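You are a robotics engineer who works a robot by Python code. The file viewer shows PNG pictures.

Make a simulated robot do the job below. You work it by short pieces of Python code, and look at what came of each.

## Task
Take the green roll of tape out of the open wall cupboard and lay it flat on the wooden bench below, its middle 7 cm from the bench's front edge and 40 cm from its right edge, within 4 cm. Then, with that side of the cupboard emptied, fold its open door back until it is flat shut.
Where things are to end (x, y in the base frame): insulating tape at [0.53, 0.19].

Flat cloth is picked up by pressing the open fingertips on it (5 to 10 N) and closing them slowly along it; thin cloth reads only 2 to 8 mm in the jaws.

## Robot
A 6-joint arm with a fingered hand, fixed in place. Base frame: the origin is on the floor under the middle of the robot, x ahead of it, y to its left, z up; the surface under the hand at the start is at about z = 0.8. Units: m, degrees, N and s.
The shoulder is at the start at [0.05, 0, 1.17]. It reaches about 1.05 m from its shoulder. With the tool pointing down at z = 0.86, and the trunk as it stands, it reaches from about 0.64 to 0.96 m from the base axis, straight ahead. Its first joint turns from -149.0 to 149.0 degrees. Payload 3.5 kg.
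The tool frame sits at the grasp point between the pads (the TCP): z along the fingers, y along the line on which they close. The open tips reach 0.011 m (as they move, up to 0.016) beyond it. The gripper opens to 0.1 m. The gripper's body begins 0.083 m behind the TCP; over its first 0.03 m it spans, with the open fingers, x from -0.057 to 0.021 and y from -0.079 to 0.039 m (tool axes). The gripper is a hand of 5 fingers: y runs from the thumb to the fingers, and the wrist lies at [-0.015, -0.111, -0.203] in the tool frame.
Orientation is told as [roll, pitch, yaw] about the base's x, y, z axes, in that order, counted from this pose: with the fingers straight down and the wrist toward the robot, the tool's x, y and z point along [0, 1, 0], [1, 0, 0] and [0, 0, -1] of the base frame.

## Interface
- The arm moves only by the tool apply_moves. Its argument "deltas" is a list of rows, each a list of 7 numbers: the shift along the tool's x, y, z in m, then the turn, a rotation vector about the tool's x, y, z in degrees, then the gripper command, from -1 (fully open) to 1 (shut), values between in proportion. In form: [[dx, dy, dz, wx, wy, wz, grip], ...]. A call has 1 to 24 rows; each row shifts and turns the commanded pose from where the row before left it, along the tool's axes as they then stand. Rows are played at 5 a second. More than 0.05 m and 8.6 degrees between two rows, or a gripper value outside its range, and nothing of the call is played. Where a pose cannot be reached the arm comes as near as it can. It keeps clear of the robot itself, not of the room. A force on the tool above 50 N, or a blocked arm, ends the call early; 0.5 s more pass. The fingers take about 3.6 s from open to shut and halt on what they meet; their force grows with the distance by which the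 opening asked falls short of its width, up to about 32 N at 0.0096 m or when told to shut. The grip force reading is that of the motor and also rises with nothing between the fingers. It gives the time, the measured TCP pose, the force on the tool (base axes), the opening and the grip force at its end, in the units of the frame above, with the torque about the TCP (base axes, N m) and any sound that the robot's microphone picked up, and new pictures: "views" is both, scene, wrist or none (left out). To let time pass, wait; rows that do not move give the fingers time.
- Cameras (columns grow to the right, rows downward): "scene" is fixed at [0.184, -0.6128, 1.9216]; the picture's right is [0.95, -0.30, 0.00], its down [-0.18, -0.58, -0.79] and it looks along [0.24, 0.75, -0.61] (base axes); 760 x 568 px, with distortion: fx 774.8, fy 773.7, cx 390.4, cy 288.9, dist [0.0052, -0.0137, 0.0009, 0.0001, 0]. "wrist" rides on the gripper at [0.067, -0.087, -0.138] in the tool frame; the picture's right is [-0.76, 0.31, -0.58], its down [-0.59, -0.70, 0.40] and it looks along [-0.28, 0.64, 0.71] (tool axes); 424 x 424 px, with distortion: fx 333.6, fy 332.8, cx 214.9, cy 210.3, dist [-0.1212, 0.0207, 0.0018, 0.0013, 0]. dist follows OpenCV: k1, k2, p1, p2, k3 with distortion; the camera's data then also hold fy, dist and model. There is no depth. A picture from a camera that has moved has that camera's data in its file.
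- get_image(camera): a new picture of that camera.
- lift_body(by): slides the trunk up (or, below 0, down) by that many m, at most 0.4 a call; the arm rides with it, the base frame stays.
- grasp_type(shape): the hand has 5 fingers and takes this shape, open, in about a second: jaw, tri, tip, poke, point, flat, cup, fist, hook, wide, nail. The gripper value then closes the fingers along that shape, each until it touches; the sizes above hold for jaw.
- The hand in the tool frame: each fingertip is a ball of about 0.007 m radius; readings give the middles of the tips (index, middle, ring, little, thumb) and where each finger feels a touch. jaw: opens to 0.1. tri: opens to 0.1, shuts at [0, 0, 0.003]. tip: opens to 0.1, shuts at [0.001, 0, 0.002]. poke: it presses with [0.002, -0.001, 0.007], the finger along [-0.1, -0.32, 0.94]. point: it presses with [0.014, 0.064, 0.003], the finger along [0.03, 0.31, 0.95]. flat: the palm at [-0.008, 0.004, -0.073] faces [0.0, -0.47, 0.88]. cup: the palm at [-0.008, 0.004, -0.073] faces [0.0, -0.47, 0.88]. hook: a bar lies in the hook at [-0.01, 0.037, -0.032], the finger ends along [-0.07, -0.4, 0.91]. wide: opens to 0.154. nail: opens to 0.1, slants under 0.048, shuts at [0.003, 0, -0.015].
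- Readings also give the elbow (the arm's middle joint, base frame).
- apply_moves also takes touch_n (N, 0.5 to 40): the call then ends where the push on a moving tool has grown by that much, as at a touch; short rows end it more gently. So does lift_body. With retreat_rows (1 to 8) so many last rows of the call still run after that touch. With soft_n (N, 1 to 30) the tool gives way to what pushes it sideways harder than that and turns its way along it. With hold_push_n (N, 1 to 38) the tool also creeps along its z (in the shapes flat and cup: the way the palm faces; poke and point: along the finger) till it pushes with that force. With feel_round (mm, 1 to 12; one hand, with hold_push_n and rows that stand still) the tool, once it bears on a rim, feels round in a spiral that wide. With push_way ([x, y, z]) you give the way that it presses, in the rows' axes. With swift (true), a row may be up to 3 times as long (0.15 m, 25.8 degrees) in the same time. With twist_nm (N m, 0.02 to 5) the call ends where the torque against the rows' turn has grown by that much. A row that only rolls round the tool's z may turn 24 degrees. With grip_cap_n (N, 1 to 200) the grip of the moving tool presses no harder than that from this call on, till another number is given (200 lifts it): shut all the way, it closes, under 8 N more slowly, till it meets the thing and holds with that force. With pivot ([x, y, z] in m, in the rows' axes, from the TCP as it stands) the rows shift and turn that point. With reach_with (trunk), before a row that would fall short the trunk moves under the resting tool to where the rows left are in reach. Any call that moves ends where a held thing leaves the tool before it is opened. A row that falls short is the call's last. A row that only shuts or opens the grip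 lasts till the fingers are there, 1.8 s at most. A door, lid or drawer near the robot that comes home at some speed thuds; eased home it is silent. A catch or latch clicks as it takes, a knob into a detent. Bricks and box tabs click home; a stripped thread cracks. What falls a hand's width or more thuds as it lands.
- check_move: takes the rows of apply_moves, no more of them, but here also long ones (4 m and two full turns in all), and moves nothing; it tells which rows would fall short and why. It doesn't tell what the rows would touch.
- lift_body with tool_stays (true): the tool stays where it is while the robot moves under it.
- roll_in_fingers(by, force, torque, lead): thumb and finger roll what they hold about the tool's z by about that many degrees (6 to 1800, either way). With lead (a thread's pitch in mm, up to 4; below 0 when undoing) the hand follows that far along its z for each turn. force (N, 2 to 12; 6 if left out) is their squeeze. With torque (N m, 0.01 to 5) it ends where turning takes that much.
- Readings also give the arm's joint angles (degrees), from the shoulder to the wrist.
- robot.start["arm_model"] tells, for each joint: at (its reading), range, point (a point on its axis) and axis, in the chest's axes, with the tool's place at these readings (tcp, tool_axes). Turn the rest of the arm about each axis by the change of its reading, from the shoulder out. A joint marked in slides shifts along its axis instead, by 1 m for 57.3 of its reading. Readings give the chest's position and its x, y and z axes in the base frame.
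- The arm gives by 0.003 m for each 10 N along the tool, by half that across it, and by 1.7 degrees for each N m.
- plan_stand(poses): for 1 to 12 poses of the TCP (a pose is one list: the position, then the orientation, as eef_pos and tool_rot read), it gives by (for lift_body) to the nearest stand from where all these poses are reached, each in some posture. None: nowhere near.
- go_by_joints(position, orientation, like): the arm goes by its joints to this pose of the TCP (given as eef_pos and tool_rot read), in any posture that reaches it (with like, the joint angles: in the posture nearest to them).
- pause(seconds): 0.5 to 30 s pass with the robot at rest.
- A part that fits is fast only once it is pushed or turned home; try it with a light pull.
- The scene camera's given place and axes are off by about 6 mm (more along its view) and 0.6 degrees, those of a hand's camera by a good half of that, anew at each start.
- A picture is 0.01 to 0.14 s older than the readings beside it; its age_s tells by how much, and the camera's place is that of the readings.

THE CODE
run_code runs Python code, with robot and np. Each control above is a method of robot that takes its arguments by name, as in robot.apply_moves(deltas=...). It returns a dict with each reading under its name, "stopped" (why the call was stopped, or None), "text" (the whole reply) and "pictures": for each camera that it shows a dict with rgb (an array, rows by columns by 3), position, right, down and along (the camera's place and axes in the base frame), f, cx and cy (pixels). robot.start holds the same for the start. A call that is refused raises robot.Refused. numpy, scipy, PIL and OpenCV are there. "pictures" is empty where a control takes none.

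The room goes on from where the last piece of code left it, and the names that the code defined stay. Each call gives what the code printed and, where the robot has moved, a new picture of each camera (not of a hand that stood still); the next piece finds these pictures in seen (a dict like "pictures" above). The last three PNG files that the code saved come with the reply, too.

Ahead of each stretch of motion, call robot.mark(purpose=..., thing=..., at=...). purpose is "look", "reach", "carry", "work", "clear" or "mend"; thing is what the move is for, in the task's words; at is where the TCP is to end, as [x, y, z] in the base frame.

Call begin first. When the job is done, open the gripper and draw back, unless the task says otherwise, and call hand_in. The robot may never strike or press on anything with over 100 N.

Request:
begin()

```text
The code runs in /workdir/runs/start0.
time_s: 0.0
eef_pos: [0.3141, 0.5018, 1.4276]
tool_rot: [-0.1, 0.1, 0.0]
wrist_force: [0.1, 0.3, 0.3]
ft_torque: [-0.03, 0.0, 0.0]
width: 0.1001
grip_force: 0.0
shape: jaw
fingertips: [[0.0057, 0.0548, 0.0005], [-0.0111, 0.0575, 0.0034], [-0.0278, 0.0573, -0.0005], [-0.0431, 0.0531, -0.021], [-0.0001, -0.0575, 0.0028]]
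joint angles: [-72.1, 132.2, 0.0, 11.8, -38.6, -113.5, 50.3]
elbow: [0.1834, 0.4138, 1.5643]
trunk travel left (down, up): [-0.665, 0.045]
chest position: [-0.001, 0.0026, 1.1699]
chest axes: [[1.0, 0.0004, 0.0015], [-0.0004, 1.0, -0.0018], [-0.0015, 0.0018, 1.0]]
at 0 s; pictures: scene, wrist
```

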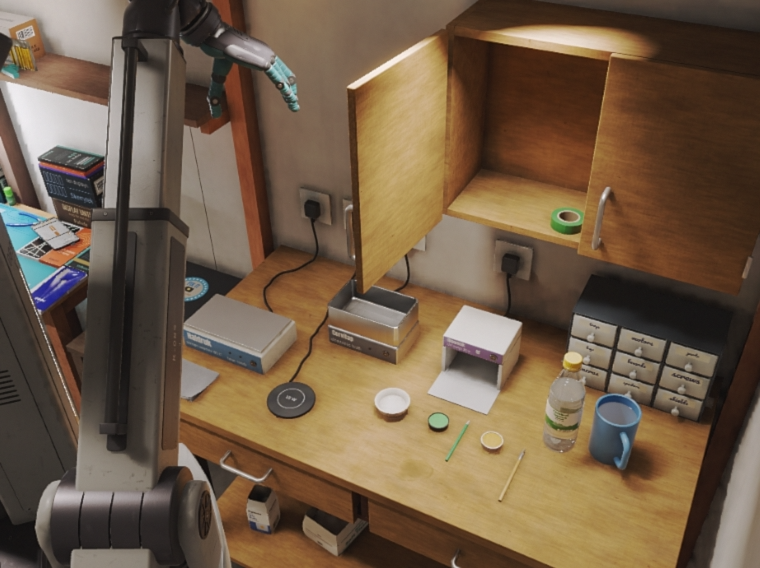

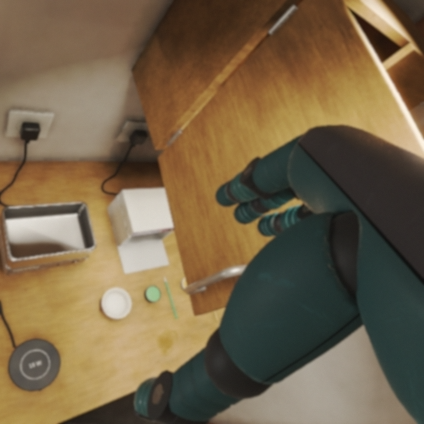

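```python
import json, cv2
from PIL import Image
s=robot.start
for k,v in s.items():
    if k not in('pictures','text'): print(k,':',v)
for c,p in s['pictures'].items():
    print(c,{k:v for k,v in p.items() if k!='rgb'})
P0=s['pictures']
def save(im,name,scale=1,box=None):
    if box: im=im[box[1]:box[3],box[0]:box[2]]
    im=cv2.resize(im,None,fx=scale,fy=scale,interpolation=cv2.INTER_CUBIC)
    Image.fromarray(im).save(name)
save(P0['scene']['rgb'],'s.png',2)
save(P0['wrist']['rgb'],'w.png',3)
```

```text
stopped : None
time_s : 0.0
eef_pos : [0.3141, 0.5018, 1.4276]
tool_rot : [-0.1, 0.1, 0.0]
wrist_force : [0.1, 0.3, 0.3]
ft_torque : [-0.03, 0.0, 0.0]
width : 0.1001
grip_force : 0.0
shape : jaw
fingertips : [[0.0057, 0.0548, 0.0005], [-0.0111, 0.0575, 0.0034], [-0.0278, 0.0573, -0.0005], [-0.0431, 0.0531, -0.021], [-0.0001, -0.0575, 0.0028]]
joint angles : [-72.1, 132.2, 0.0, 11.8, -38.6, -113.5, 50.3]
elbow : [0.1834, 0.4138, 1.5643]
trunk travel left (down, up) : [-0.665, 0.045]
chest position : [-0.001, 0.0026, 1.1699]
chest axes : [[1.0, 0.0004, 0.0015], [-0.0004, 1.0, -0.0018], [-0.0015, 0.0018, 1.0]]
arm_model : {'at': [-72.1, 132.21, 0.0, 11.84, -38.59, -113.54, 50.29], 'range': [[-147.0, 147.0], [38.0, 138.0], [0.0, 0.0], [0.0, 19.0], [-164.0, 164.0], [-115.0, 115.0], [-172.0, 172.0]], 'point': [[0.0515, -0.0018, -0.1298], [0.0517, -0.0021, 0.0002], [0.134, 0.2513, 0.2424], [0.1859, 0.4108, 0.3949], [0.1859, 0.4108, 0.3949], [0.2087, 0.4811, 0.4622], [0.2477, 0.4813, 0.4102]], 'axis': [[-0.0015, 0.0018, -1.0], [0.9516, -0.3074, -0.0019], [0.0, 0.0, 0.0], [0.2287, 0.7036, 0.6728], [0.2287, 0.7036, 0.6728], [0.6156, -0.6399, 0.46], [0.6001, 0.0022, -0.7999]], 'slides': [False, False, False, True, False, False, False], 'tcp': [0.3195, 0.4967, 0.2591], 'tool_axes':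 [[-0.0003, 1.0, 0.0026], [1.0, 0.0004, -0.0021], [-0.0021, 0.0025, -1.0]]}
scene {'position': array([ 0.184 , -0.6128,  1.9216]), 'right': array([ 0.9542, -0.2993,  0.    ]), 'down': array([-0.1835, -0.585 , -0.79  ]), 'along': array([ 0.2364,  0.7538, -0.613 ]), 'f': 774.8, 'cx': 390.4, 'cy': 288.9, 'fy': 773.7, 'dist': array([ 0.0052, -0.0137,  0.0009,  0.0001,  0.    ]), 'model': 'radial', 'age_s': 0.075}
wrist {'position': array([0.228 , 0.5677, 1.5665]), 'right': array([ 0.3069, -0.7569,  0.5769]), 'down': array([-0.7027, -0.5891, -0.399 ]), 'along': array([ 0.642 , -0.2829, -0.7126]), 'f': 333.6, 'cx': 214.9, 'cy': 210.3, 'fy': 332.8, 'dist': array([-0.1212,  0.0207,  0.0018,  0.0013,  0.    ]), 'model': 'radial', 'age_s': 0.029}
at 0 s; pictures: s.png, w.png
```

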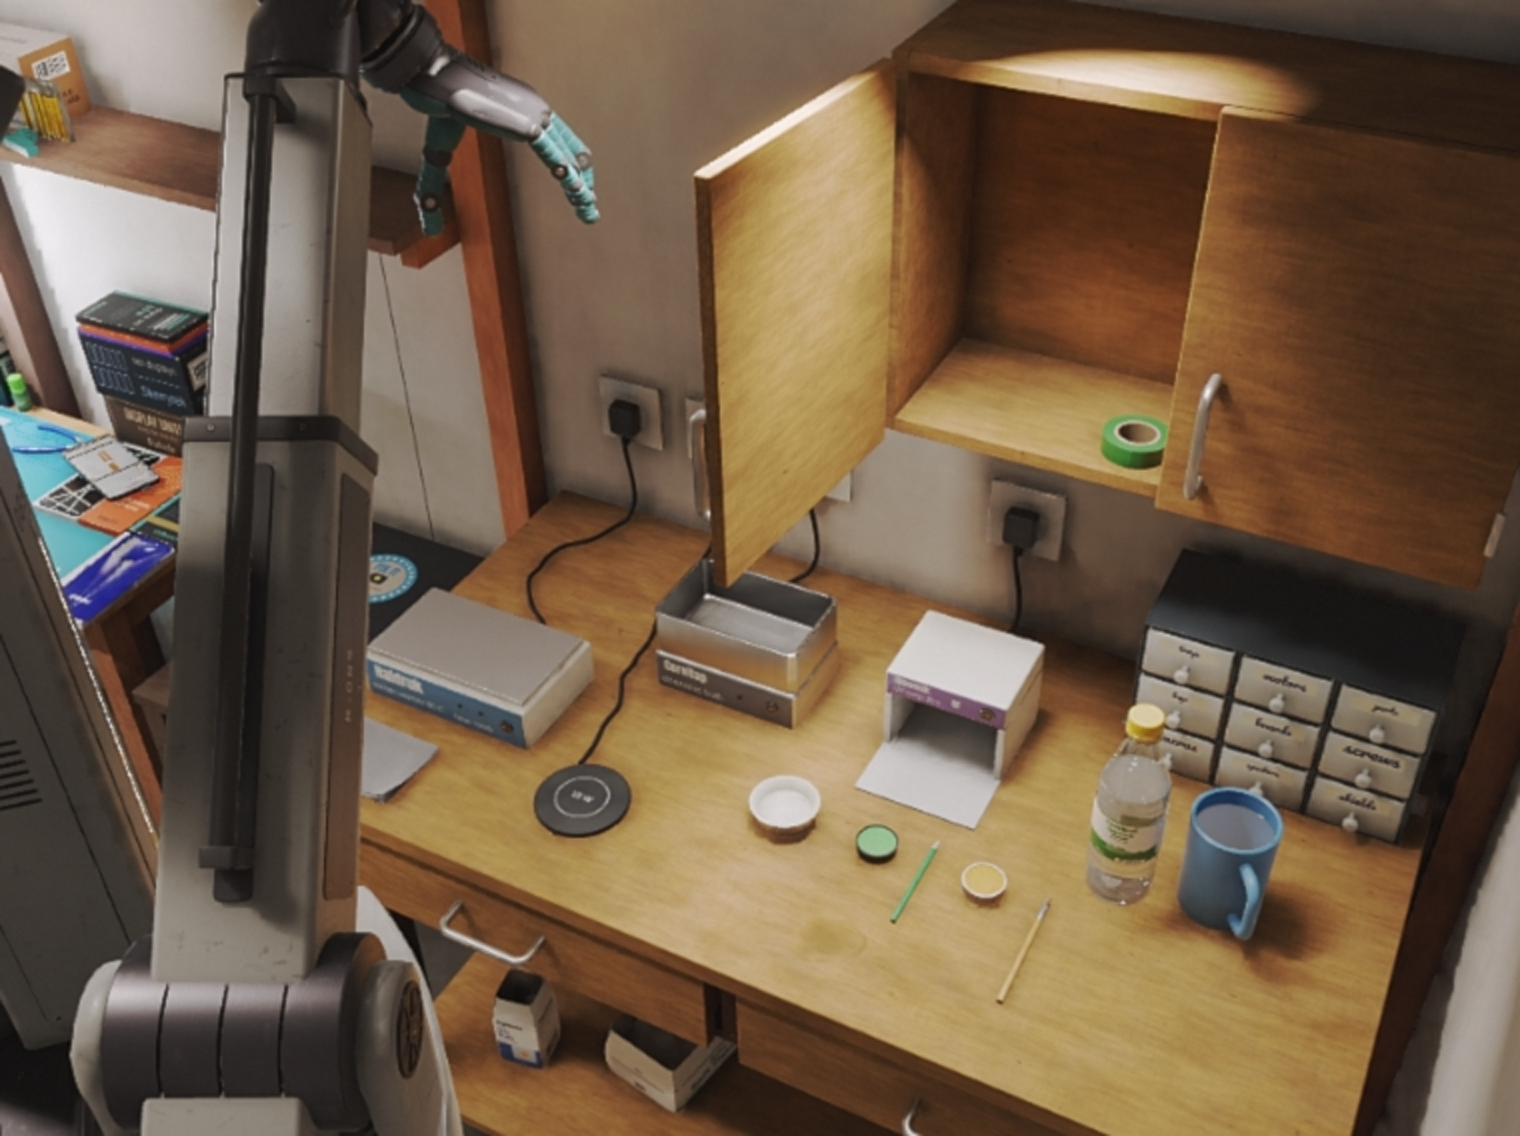

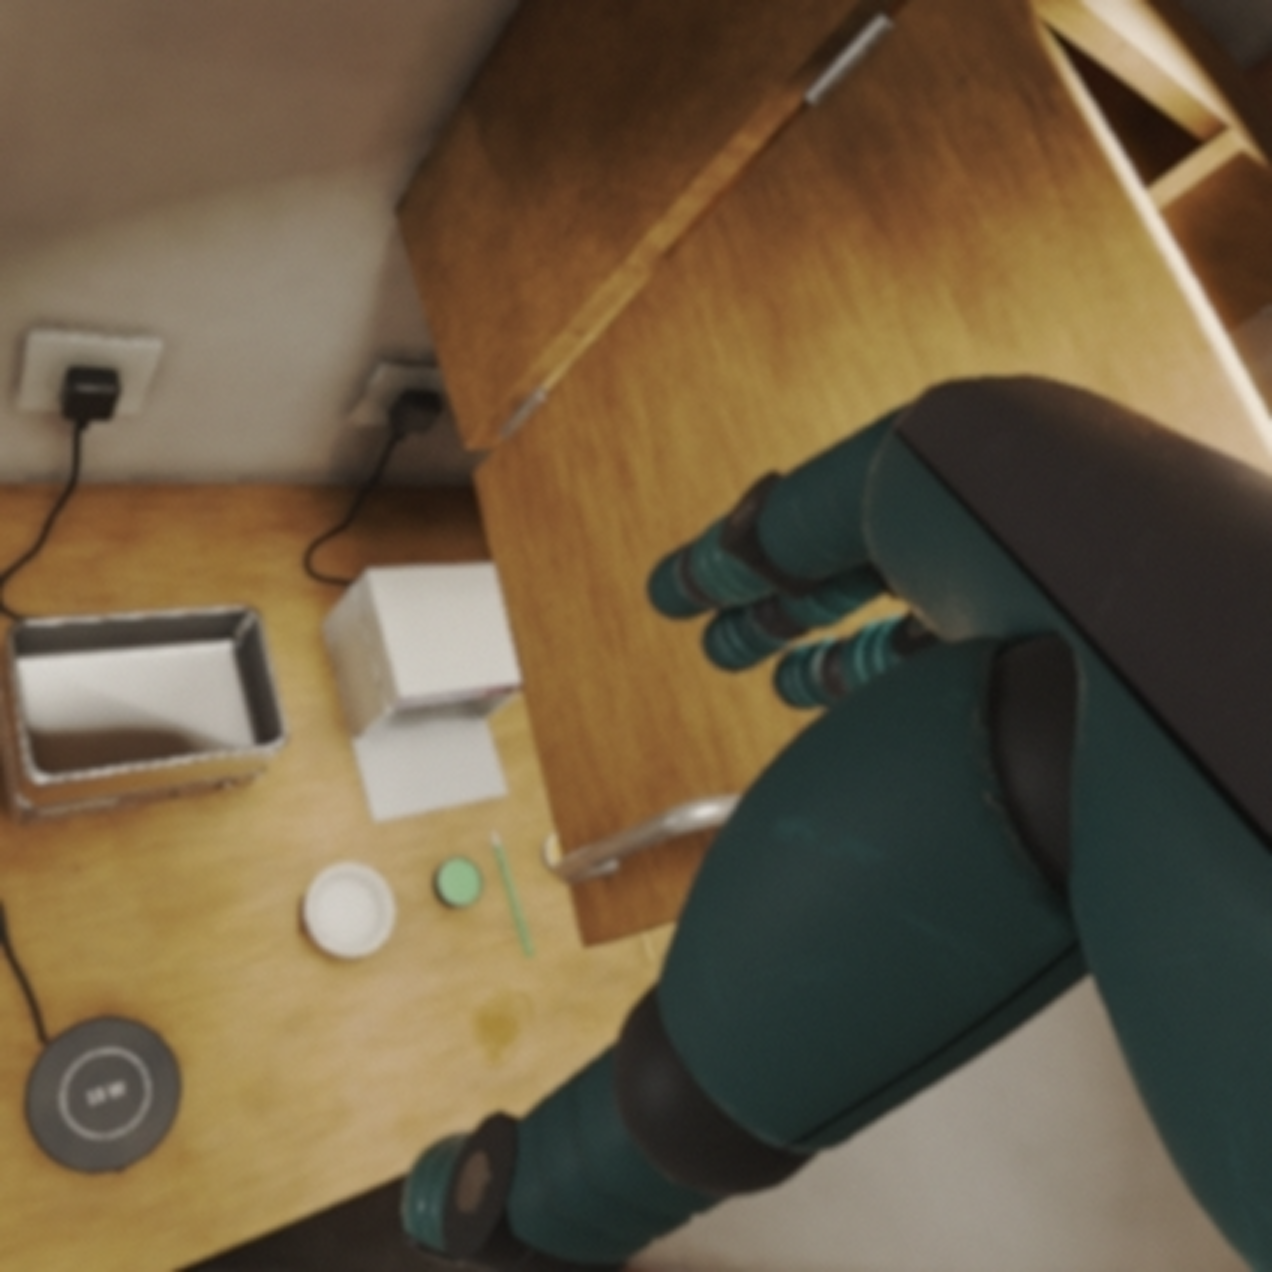

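```python
def K(p): return np.array([[p['f'],0,p['cx']],[0,p.get('fy',p['f']),p['cy']],[0,0,1]])
def Rc(p): return np.stack([p['right'],p['down'],p['along']],1)
def ray(p,uv):
    n=cv2.undistortPoints(np.array([[uv]],float),K(p),np.array(p['dist'],float))[0,0]
    d=Rc(p)@np.array([n[0],n[1],1.]); return np.array(p['position'],float),d/np.linalg.norm(d)
def proj(p,X):
    X=np.atleast_2d(np.array(X,float)); c=(X-p['position'])@np.linalg.inv(Rc(p)).T
    uv,_=cv2.projectPoints(c,np.zeros(3),np.zeros(3),K(p),np.array(p['dist'],float)); return uv[:,0]
def onz(p,uv,z):
    o,d=ray(p,uv); return o+d*(z-o[2])/d[2]
def onplane(p,uv,P,n):
    o,d=ray(p,uv); return o+d*np.dot(np.array(P)-o,n)/np.dot(d,n)
def tri(*obs):
    A=np.zeros((3,3));b=np.zeros(3);rs=[ray(p,uv) for p,uv in obs]
    for o,d in rs:
        M=np.eye(3)-np.outer(d,d);A+=M;b+=M@o
    X=np.linalg.solve(A,b)
    return X,[float(np.linalg.norm(np.cross(X-o,d))) for o,d in rs]
np.set_printoptions(precision=4,suppress=True,linewidth=160)
S0,W0=P0['scene'],P0['wrist']
s2=lambda u,v:((u+.5)/2-.5,(v+.5)/2-.5)
w3=lambda u,v:((u+.5)/3-.5,(v+.5)/3-.5)
for n,a,b in [('cup',(785,800),(349,910)),('lid',(877,841),(458,881)),('charger',(582,797),(104,1092)),('stain',(832,938),(497,1025)),('pen end',(894,920),(530,953)),('pen tip',(937,843),(495,834)),('sheet L',(857,787),(376,820)),('sheet R',(974,827),(507,793)),('door bottom free',(717,582),(585,945)),('door hinge bottom',(885,432),(478,470))]:
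    print(n,tri((S0,s2(*a)),(W0,w3(*b))))
save(S0['rgb'],'a.png',5,(420,130,640,280))
save(S0['rgb'],'b.png',5,(330,10,480,200))
save(S0['rgb'],'c.png',5,(330,170,480,320))
```

```text
cup (array([0.4984, 0.4021, 0.8175]), [0.008231786443864936, 0.008231786443865007])
lid (array([0.5695, 0.3312, 0.8095]), [0.007349851017553989, 0.007349851017554066])
charger (array([0.3109, 0.4846, 0.8004]), [0.008904951006199374, 0.008904951006199388])
stain (array([0.4902, 0.2428, 0.7973]), [0.010928420823307531, 0.010928420823307607])
pen end (array([0.5533, 0.2425, 0.8014]), [0.007726337860527916, 0.007726337860528012])
pen tip (array([0.6272, 0.3176, 0.8023]), [0.0064582740499941746, 0.006458274049994049])
sheet L (array([0.5797, 0.4148, 0.7987]), [0.006951181474345979, 0.006951181474345679])
sheet R (array([0.668 , 0.3245, 0.8035]), [0.007283754047565884, 0.007283754047566033])
door bottom free (array([0.4295, 0.3597, 1.1377]), [0.004697756715394604, 0.004697756715394734])
door hinge bottom (array([0.6426, 0.5343, 1.1354]), [0.004762669979279162, 0.004762669979279042])
at 0 s; pictures: a.png, b.png, c.png
```

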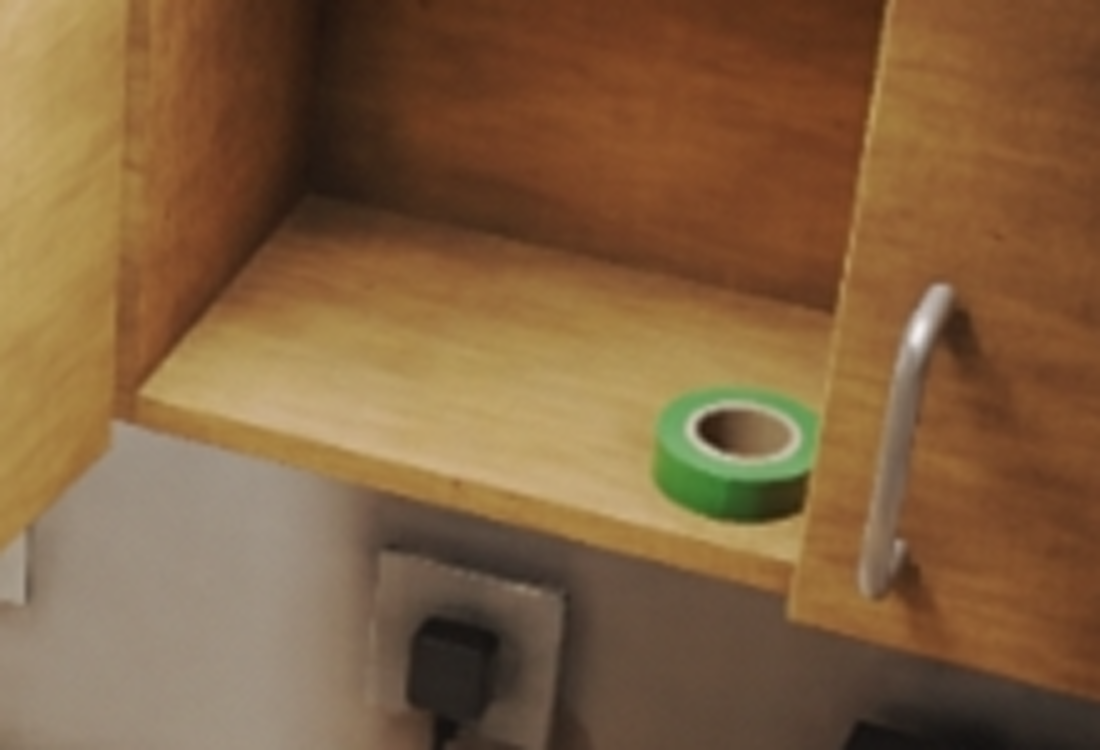

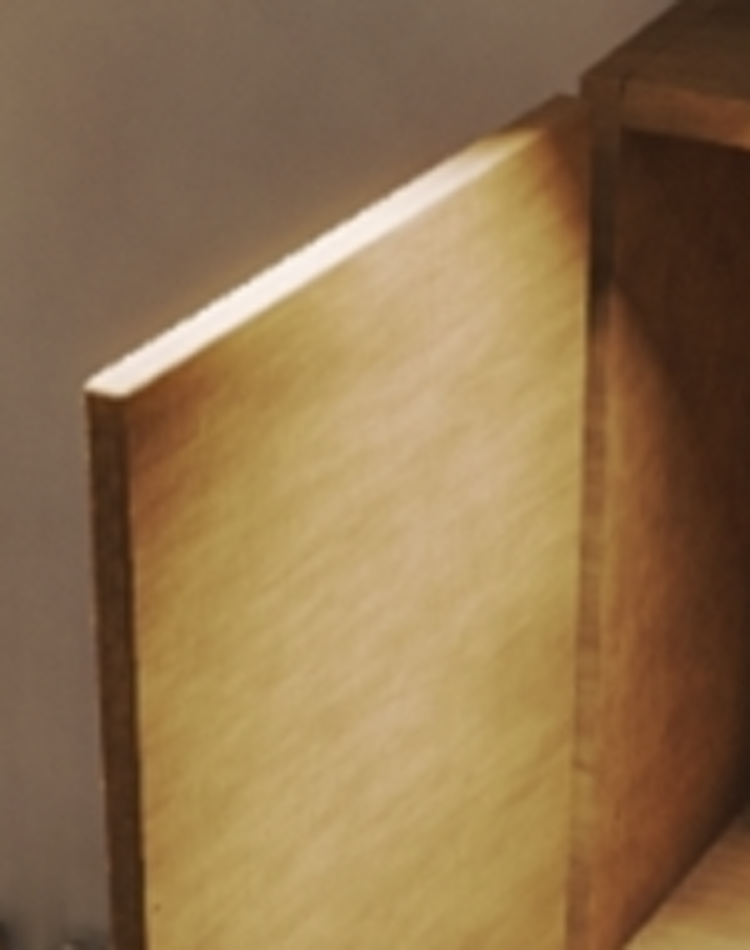

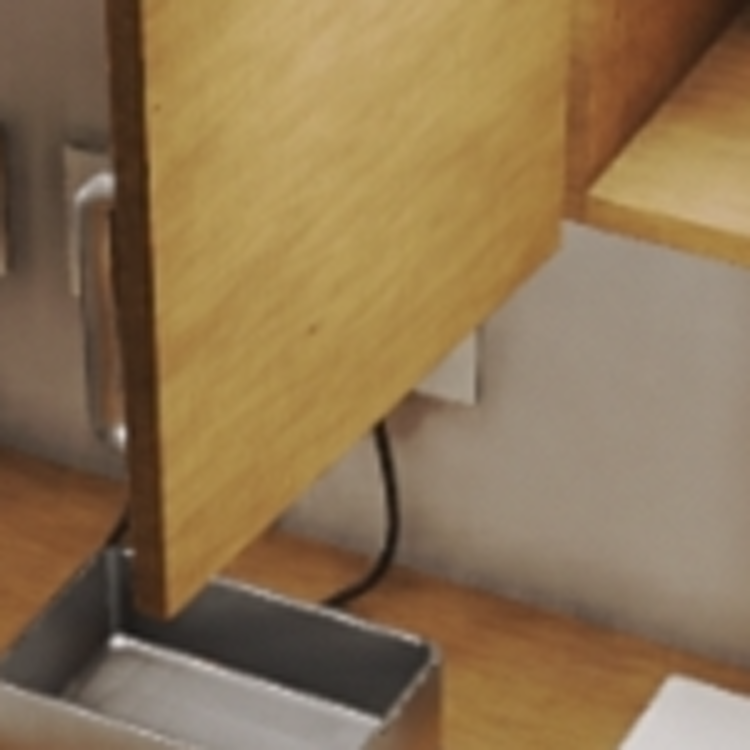

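```python
def cr(box,sc): return lambda u,v:(box[0]+(u+.5)/sc-.5,box[1]+(v+.5)/sc-.5)
a=cr((420,130),5);b=cr((330,10),5);c=cr((330,170),5)
zb=1.136
print('floor front left bottom',onz(S0,a(137,424),zb))
print('carcass front left bottom',onz(S0,a(113,420),zb))
print('floor front right bottom',onz(S0,a(790,594),zb))
print('floor front left top',onz(S0,a(139,394),zb+.016))
print('floor front right top',onz(S0,a(797,563),zb+.016))
print('floor back left',onz(S0,a(310,193),zb+.016))
print('floor back right',onz(S0,a(832,318),zb+.016))
print('R door bottom left',onz(S0,a(790,620),zb))
print('R door bottom right',onz(S0,s2(1476,586),zb))
print('L door free outer bottom',onz(S0,c(135,608),zb),'inner',onz(S0,c(168,618),zb),'hinge inner',onz(S0,c(560,248),zb))
print('tape top',onz(S0,a(743,431),zb+.016+.019), onz(S0,a(655,431),zb+.035))
for z in (1.43,1.44,1.45,1.46):
    print(z,'door top free outer',onz(S0,b(85,388),z),'inner',onz(S0,b(127,396),z),'hinge',onz(S0,b(560,95),z),onz(S0,b(592,100),z),'R door top',onz(S0,s2(1222,113),z))
print('bench front',onz(S0,s2(360,822),.8),onz(S0,s2(1090,1133),.8))
print('bench right',onz(S0,s2(1418,880),.8),onz(S0,s2(1355,1133),.8))
print('bench back',onz(S0,s2(565,490),.8),onz(S0,s2(1130,660),.8))
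print('target px',proj(S0,[.53,.19,.8])*2)
print('bottle',onz(S0,s2(1119,882),.8),'mug',onz(S0,s2(1220,900),.8),'brush',onz(S0,s2(1001,1001),.8),onz(S0,s2(1048,900),.8),'dish',onz(S0,s2(984,885),.805))
from scipy.spatial.transform import Rotation as Rot
R0=np.array([[0,1,0],[1,0,0],[0,0,-1.]]).T
def rpy2R(r): return Rot.from_euler('xyz',r,degrees=True).as_matrix()@R0
def R2rpy(R): return Rot.from_matrix(R@R0.T).as_euler('xyz',degrees=True)
tips=np.array(s['eef_pos'])+np.array(s['fingertips'])@rpy2R(s['tool_rot']).T
def mark(p,pts,name,sc,box):
    im=cv2.resize(p['rgb'][box[1]:box[3],box[0]:box[2]],None,fx=sc,fy=sc,interpolation=cv2.INTER_CUBIC)
    for u,v in proj(p,pts):
        if abs(u)<5000 and abs(v)<5000: cv2.circle(im,(int(round((u-box[0]+.5)*sc-.5)),int(round((v-box[1]+.5)*sc-.5))),3,(255,0,0),-1)
    Image.fromarray(im).save(name)
mark(S0,tips,'a.png',6,(160,0,320,140))
mark(W0,tips,'b.png',3,(0,0,424,424))
```

```text
floor front left bottom [0.6578 0.5406 1.136 ]
carcass front left bottom [0.6501 0.546  1.136 ]
floor front right bottom [0.8389 0.366  1.136 ]
floor front left top [0.6562 0.5365 1.152 ]
floor front right top [0.8371 0.3624 1.152 ]
floor back left [0.777  0.6599 1.152 ]
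floor back right [0.9308 0.5084 1.152 ]
R door bottom left [0.8312 0.3516 1.136 ]
R door bottom right [1.0285 0.1729 1.136 ]
L door free outer bottom [0.432 0.364 1.136] inner [0.4409 0.3556 1.136 ] hinge inner [0.6422 0.5279 1.136 ]
tape top [0.8431 0.4196 1.171 ] [0.8129 0.4291 1.171 ]
1.43 door top free outer [0.4622 0.5025 1.43  ] inner [0.4731 0.4927 1.43  ] hinge [0.6956 0.7057 1.43  ] [0.7049 0.6973 1.43  ] R door top [0.9214 0.4936 1.43  ]
1.44 door top free outer [0.4565 0.4798 1.44  ] inner [0.4672 0.4702 1.44  ] hinge [0.6852 0.6789 1.44  ] [0.6943 0.6707 1.44  ] R door top [0.9064 0.4711 1.44  ]
1.45 door top free outer [0.4509 0.4571 1.45  ] inner [0.4613 0.4477 1.45  ] hinge [0.6748 0.6521 1.45  ] [0.6837 0.644  1.45  ] R door top [0.8914 0.4485 1.45  ]
1.46 door top free outer [0.4452 0.4345 1.46  ] inner [0.4554 0.4252 1.46  ] hinge [0.6644 0.6253 1.46  ] [0.6731 0.6174 1.46  ] R door top [0.8764 0.426  1.46  ]
bench front [0.1053 0.5177 0.8   ] [ 0.6355 -0.0057  0.8   ]
bench right [1.0505 0.1436 0.8   ] [ 0.8396 -0.0696  0.8   ]
bench back [0.4085 1.0244 0.8   ] [0.9402 0.5105 0.8   ]
target px [[882.2544 975.6076]]
bottle [0.7803 0.2255 0.8   ] mug [0.8598 0.1778 0.8   ] brush [0.6192 0.1342 0.8   ] [0.7071 0.2256 0.8   ] dish [0.6553 0.2562 0.805 ]
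at 0 s; pictures: a.png, b.png
```

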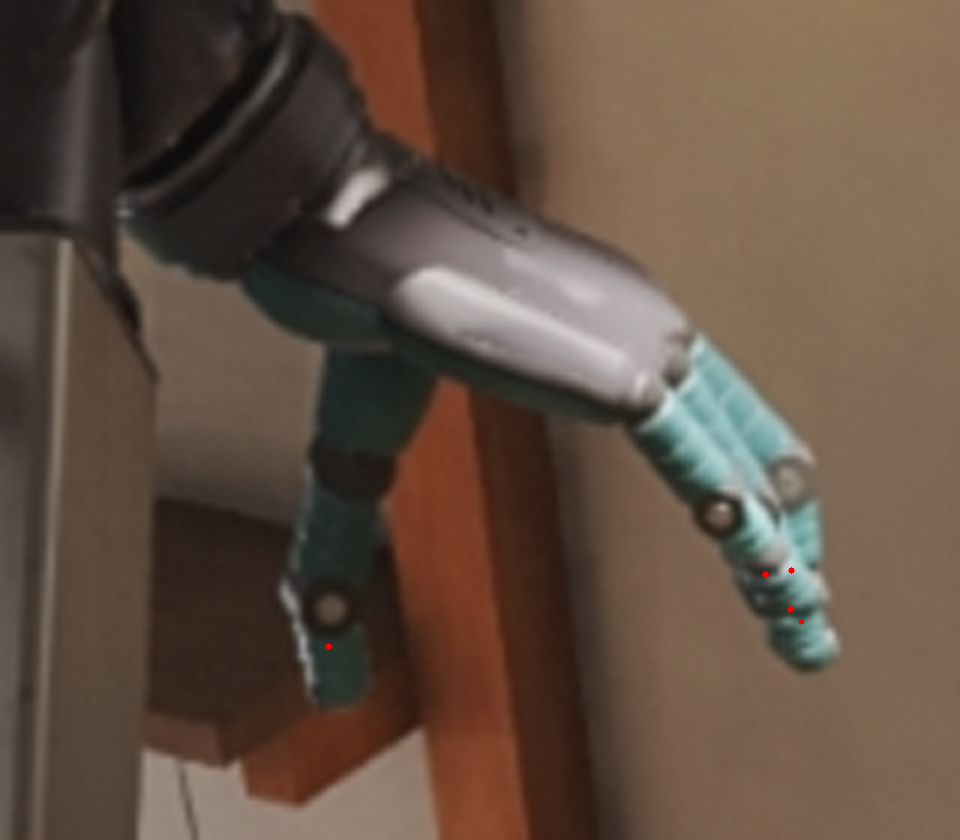

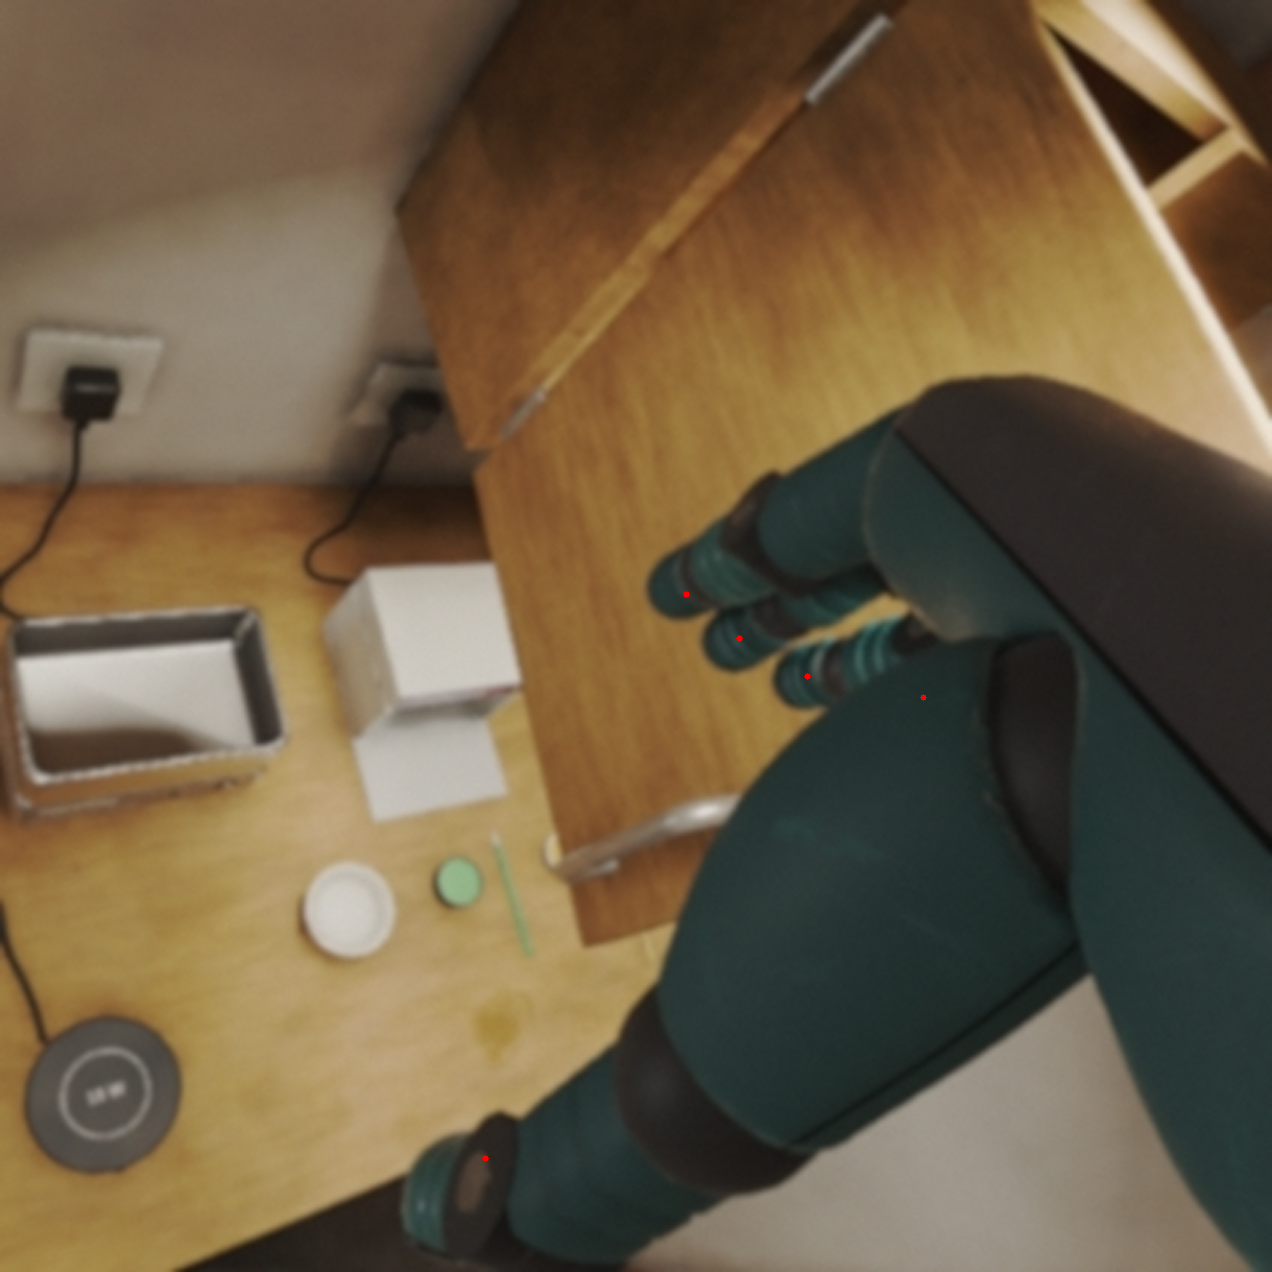

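```python
def avg(cam,n=8):
    ps=[robot.get_image(camera=cam)['pictures'][cam] for _ in range(n)]
    p=dict(ps[-1]); p['rgb']=np.mean([q['rgb'].astype(float) for q in ps],0).round().astype(np.uint8); return p
S0=avg('scene');W0=avg('wrist')
def gam(im,g=0.7): return (255*(im/255.)**g).astype(np.uint8)
save(gam(S0['rgb']),'a.png',12,(535,190,615,260))
save(gam(S0['rgb'],.55),'b.png',5,(90,0,320,200))
save(gam(W0['rgb'],.6),'c.png',6,(240,0,424,170))
```

```text
at 0 s; pictures: a.png, b.png, c.png
```

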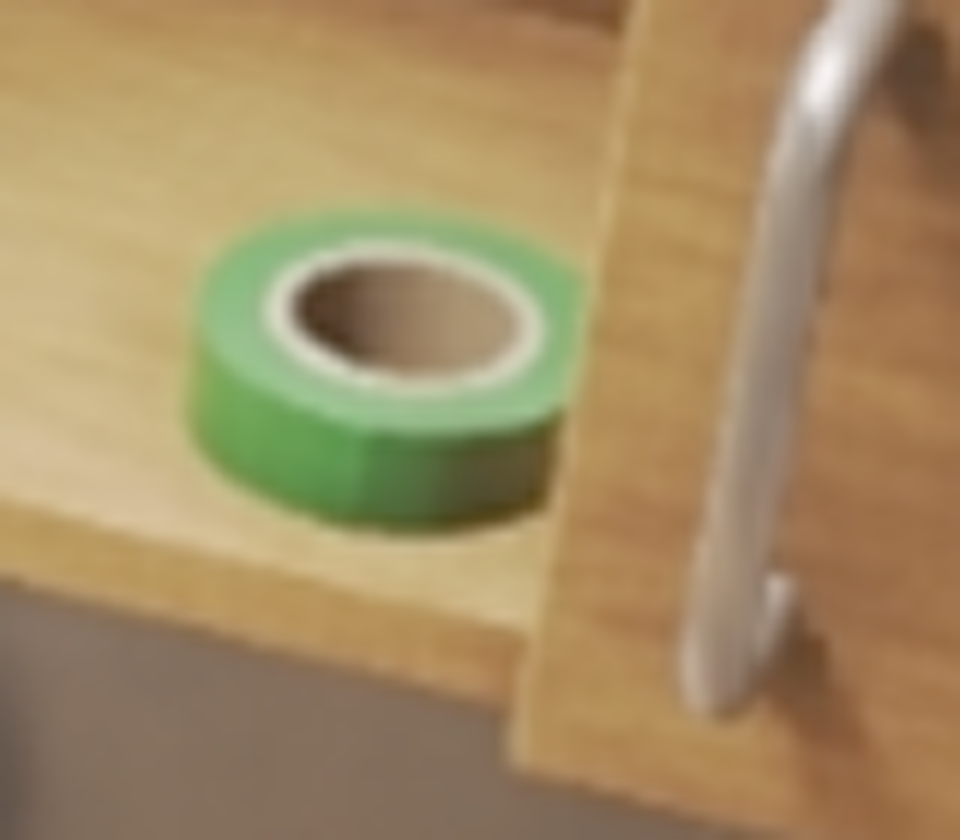

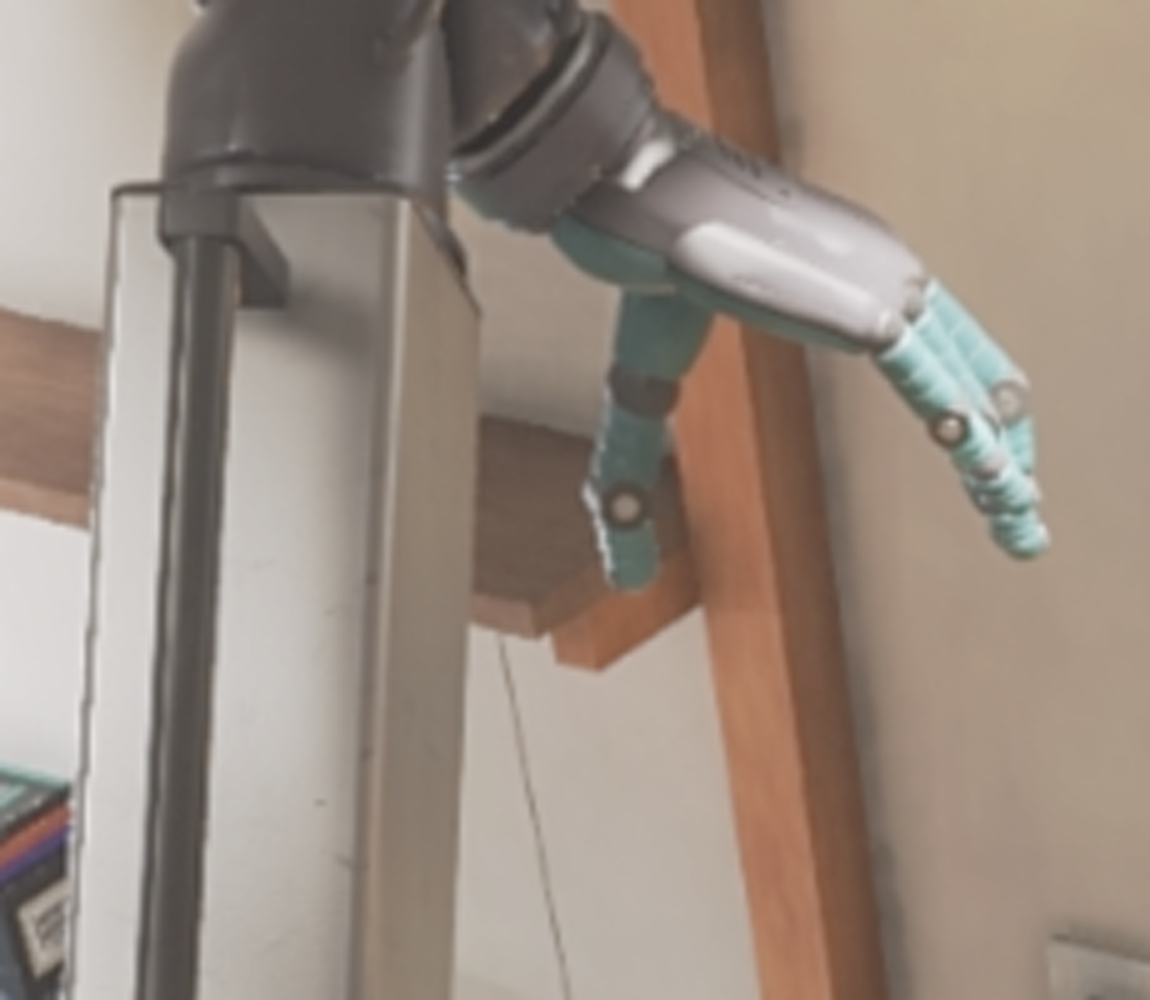

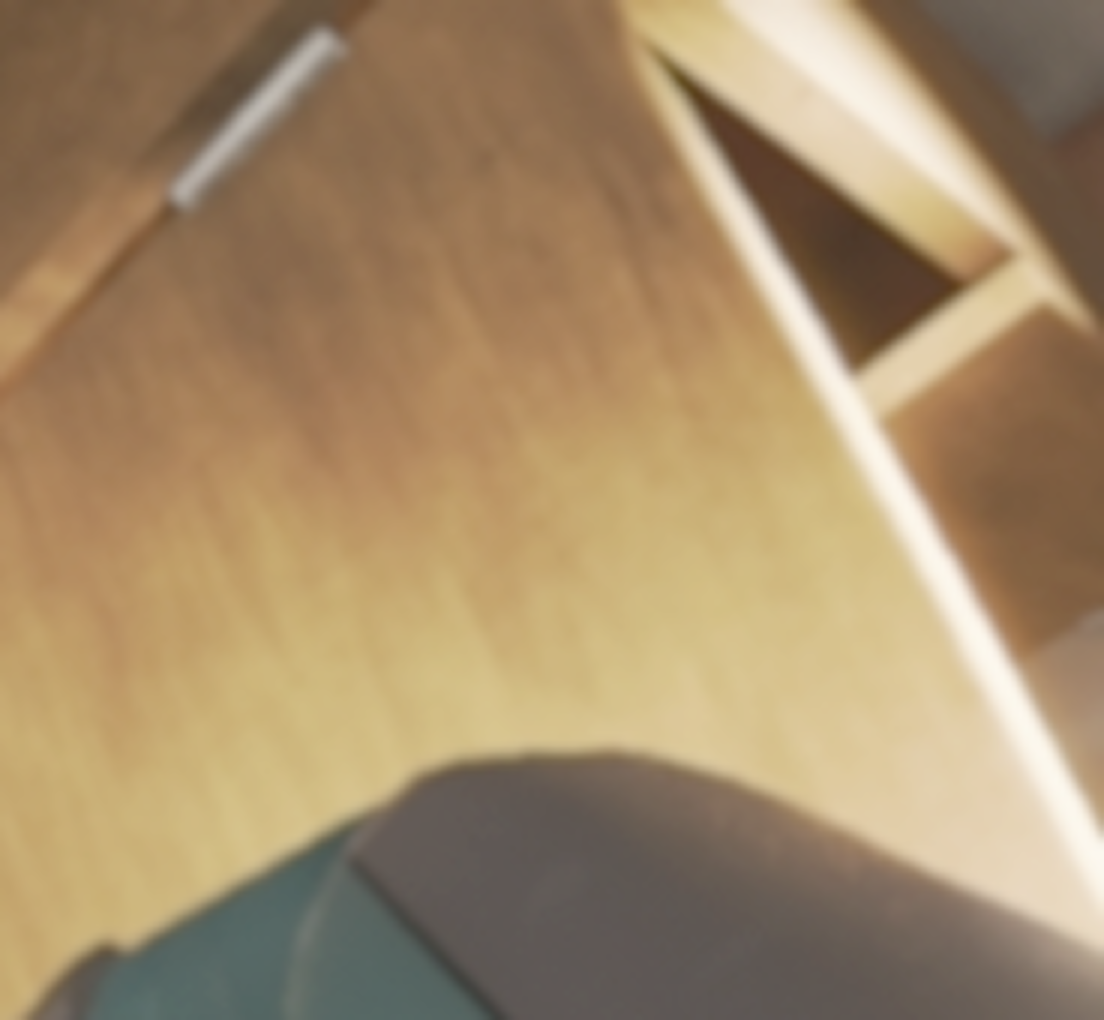

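```python
from scipy.optimize import least_squares
t12=cr((535,190),12); h5=cr((90,0),5); wc=cr((240,0),6); h6=cr((160,0),6)
S0['kind']='s';W0['kind']='w'
par0=dict(th=45.4,nf=.847,rl=.075,W=.54,zb=1.136,zt=1.49,D=.172,Do=.18,t=.016,td=.017,rm=.345,
  an=.562,ar=.052,bn=.563,br=.066,hn=.83,hr=.07,tn=.8906,tr=.3057,tR=.031,tH=.019,zbench=.8)
prior=dict(t=(.016,.003),td=(.017,.004),tH=(.019,.002),zbench=(.8,.005))
def C(q,n,r,z):
    t=np.radians(q['th']); return np.array([n*np.cos(t)+r*np.sin(t),n*np.sin(t)-r*np.cos(t),z])
g=.001
M={'ffl':lambda q:C(q,q['nf'],q['rl']+q['t'],q['zb']+q['t']),
 'fbl':lambda q:C(q,q['nf']+q['D'],q['rl']+q['t'],q['zb']+q['t']),
 'tfli':lambda q:C(q,q['nf'],q['rl']+q['t'],q['zt']-q['t']),
 'tflo':lambda q:C(q,q['nf'],q['rl'],q['zt']),
 'bflo':lambda q:C(q,q['nf'],q['rl'],q['zb']),
 'bblo':lambda q:C(q,q['nf']+q['Do'],q['rl'],q['zb']),
 'Rbl':lambda q:C(q,q['nf']-q['td'],q['rm'],q['zb']+g),
 'Rtl':lambda q:C(q,q['nf']-q['td'],q['rm'],q['zt']-g),
 'Rtlb':lambda q:C(q,q['nf']-.001,q['rm'],q['zt']-g),
 'Rbr':lambda q:C(q,q['nf']-q['td'],q['rl']+q['W'],q['zb']+g),
 'Lbo':lambda q:C(q,q['an'],q['ar'],q['zb']+g),'Lto':lambda q:C(q,q['an'],q['ar'],q['zt']-g),
 'Lbi':lambda q:C(q,q['bn'],q['br'],q['zb']+g),'Lti':lambda q:C(q,q['bn'],q['br'],q['zt']-g),
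 'Lhb':lambda q:C(q,q['hn'],q['hr'],q['zb']+g),'Lht':lambda q:C(q,q['hn'],q['hr'],q['zt']-g),
 'tape':lambda q:C(q,q['tn'],q['tr'],q['zb']+q['t']+q['tH'])}
OBS=[(S0,'ffl',a(139,394),.7),(S0,'fbl',a(310,193),1),(S0,'tfli',b(622,128),1),(S0,'tflo',b(580,76),1),(S0,'Rbl',t12(515,768),.7),(S0,'Rtl',s2(1222,113),1),(S0,'Rbr',s2(1476,586),1.5),
(S0,'Lbo',c(135,608),1),(S0,'Lbi',c(168,618),.7),(S0,'Lto',b(85,388),.7),(S0,'Lti',b(127,396),.7),(S0,'Lht',b(560,95),1),(S0,'tape',t12(405,317),.4),
(W0,'Rtl',wc(1047,298),1),(W0,'Rtlb',wc(1020,252),1),(W0,'bblo',w3(397,208),1),(W0,'bflo',w3(467,449),1),(W0,'Lbo',w3(585,945),.7),(W0,'Lhb',w3(476,472),1)]
FREE={'cup':None,'lid':None,'charger':None,'stain':0,'penend':.003,'pentip':.003,'shL':.001,'shR':.001}
for n,u,v,sg in [('cup',(785,800),(349,910),1),('lid',(877,841),(458,881),.6),('charger',(582,797),(104,1092),.6),('stain',(826,938),(497,1025),2),('penend',(894,920),(530,953),1),('pentip',(937,843),(495,834),1),('shL',(857,787),(376,820),.7),('shR',(974,827),(507,793),.7)]:
    OBS+=[(S0,n,s2(*u),sg),(W0,n,w3(*v),sg)]
OBS+=[(S0,tips[4],h6(337,680),1.2),(S0,tips[1],h6(808,642),1.2),(W0,tips[0],w3(679,586),2.5),(W0,tips[1],w3(733,639),2.5),(W0,tips[2],w3(804,677),2.5)]
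def corr(p,x):
    d=x[:6] if p['kind']=='s' else x[6:12]
    R=Rc(p); R2=R@Rot.from_rotvec(np.radians(d[3:])).as_matrix()
    o=dict(p); o['position']=np.array(p['position'])+R@d[:3]; o['right'],o['down'],o['along']=R2.T; return o
EXTRA=[]
def BA():
    keys=list(par0); fk=list(FREE)
    f0=[tri(*[(o[0],o[2]) for o in OBS if isinstance(o[1],str) and o[1]==k])[0] for k in fk]
    x0=np.r_[np.zeros(12),[par0[k] for k in keys],np.ravel(f0)]
    def un(x): return dict(zip(keys,x[12:])),dict(zip(fk,x[12+len(keys):].reshape(-1,3)))
    def res(x):
        q,F=un(x); r=[]
        for p,k,uv,sg in OBS:
            X=(M[k](q) if k in M else F[k]) if isinstance(k,str) else k
            r+=list((proj(corr(p,x),X)[0]-uv)/sg)
        for e in EXTRA: r+=list(e(x,q))
        r+=list(x[:12]/np.array([.004,.004,.008,.4,.4,.4,.002,.002,.004,.25,.25,.25]))
        r+=[(q[k]-m)/sg for k,(m,sg) in prior.items()]
        r+=[(F[k][2]-q['zbench']-h)/.0015 for k,h in FREE.items() if h is not None]
        r+=[(q['rm']-q['rl']-q['W']/2-.001)/.002]
        return np.array(r)
    so=least_squares(res,x0,x_scale='jac',loss='soft_l1'); q,F=un(so.x)
    sd=np.sqrt(np.diag(np.linalg.pinv(so.jac.T@so.jac)))
    print('cam',so.x[:12]); print({k:(round(q[k],4),round(sd[12+i],4)) for i,k in enumerate(keys)})
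    r=res(so.x); print([(o[0]['kind'],o[1] if isinstance(o[1],str) else 'tip',np.round(r[2*i:2*i+2]*o[3],1).tolist()) for i,o in enumerate(OBS)])
    print('tape',M['tape'](q)); return so.x,q,F
X,Q,F=BA(); print(F)
```

```text
code5:54: RuntimeWarning: invalid value encountered in sqrt
  sd=np.sqrt(np.diag(np.linalg.pinv(so.jac.T@so.jac)))
cam [-0.0012 -0.0033 -0.0123 -0.0603 -0.2109  0.8219  0.0013  0.0009  0.0075  0.2076  0.0652 -0.0122]
{'th': (np.float64(45.1607), np.float64(0.4658)), 'nf': (np.float64(0.8368), np.float64(0.0032)), 'rl': (np.float64(0.0713), np.float64(0.0074)), 'W': (np.float64(0.5368), np.float64(0.0051)), 'zb': (np.float64(1.1424), np.float64(0.0027)), 'zt': (np.float64(1.5002), np.float64(0.0018)), 'D': (np.float64(0.1712), np.float64(0.0045)), 'Do': (np.float64(0.1794), np.float64(0.0035)), 't': (np.float64(0.0146), np.float64(0.001)), 'td': (np.float64(0.0165), np.float64(0.0019)), 'rm': (np.float64(0.3421), np.float64(0.0078)), 'an': (np.float64(0.5566), np.float64(0.002)), 'ar': (np.float64(0.0466), np.float64(0.0051)), 'bn': (np.float64(0.5559), np.float64(0.0025)), 'br': (np.float64(0.0595), np.float64(0.0052)), 'hn': (np.float64(0.8208), np.float64(0.0031)), 'hr': (np.float64(0.0708), np.float64(0.007)), 'tn': (np.float64(0.8797), np.float64(0.0056)), 'tr': (np.float64(0.3032), np.float64(0.0081)), 'tR': (np.float64(221.6141), np.float64(nan)), 'tH': (np.float64(0.019), np.float64(0.002)), 'zbench': (np.float64(0.8033), np.float64(0.0053))}
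[('s', 'ffl', [0.1, -0.0]), ('s', 'fbl', [-0.1, -0.1]), ('s', 'tfli', [-0.1, 0.1]), ('s', 'tflo', [0.3, 0.2]), ('s', 'Rbl', [0.2, -0.2]), ('s', 'Rtl', [-0.6, -0.4]), ('s', 'Rbr', [0.2, 2.1]), ('s', 'Lbo', [0.4, -0.3]), ('s', 'Lbi', [0.5, 0.0]), ('s', 'Lto', [0.1, -0.2]), ('s', 'Lti', [-0.4, -0.0]), ('s', 'Lht', [-0.0, 0.1]), ('s', 'tape', [-0.0, 0.0]), ('w', 'Rtl', [0.0, -0.0]), ('w', 'Rtlb', [-0.3, 0.2]), ('w', 'bblo', [-0.7, 0.2]), ('w', 'bflo', [0.5, -0.1]), ('w', 'Lbo', [-0.1, 0.3]), ('w', 'Lhb', [0.0, -0.1]), ('s', 'cup', [-0.4, 0.2]), ('w', 'cup', [0.2, -0.5]), ('s', 'lid', [-0.1, 0.0]), ('w', 'lid', [0.1, -0.1]), ('s', 'charger', [-0.1, 0.0]), ('w', 'charger', [0.1, -0.1]), ('s', 'stain', [-0.2, -0.1]), ('w', 'stain', [0.3, -0.1]), ('s', 'penend', [-0.1, -0.3]), ('w', 'penend', [0.4, 0.1]), ('s', 'pentip', [0.1, -0.2]), ('w', 'pentip', [-0.0, 0.3]), ('s', 'shL', [-0.0, 0.1]), ('w', 'shL', [0.0, -0.1]), ('s', 'shR', [-0.0, 0.5]), ('w', 'shR', [-0.3, -0.3]), ('s', 'tip', [1.5, 0.3]), ('s', 'tip', [-1.0, -0.8]), ('w', 'tip', [0.2, 1.9]), ('w', 'tip', [0.8, -0.5]), ('w', 'tip', [0.4, 0.1])]
tape [0.8352 0.41   1.176 ]
{'cup': array([0.4946, 0.4016, 0.8239]), 'lid': array([0.5656, 0.3313, 0.8139]), 'charger': array([0.308 , 0.4831, 0.8101]), 'stain': array([0.4836, 0.2444, 0.8032]), 'penend': array([0.5493, 0.2428, 0.8059]), 'pentip': array([0.623 , 0.3174, 0.8062]), 'shL': array([0.5754, 0.4139, 0.8044]), 'shR': array([0.6648, 0.3249, 0.8051])}
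at 0 s; pictures: none, as the robot has not moved
```

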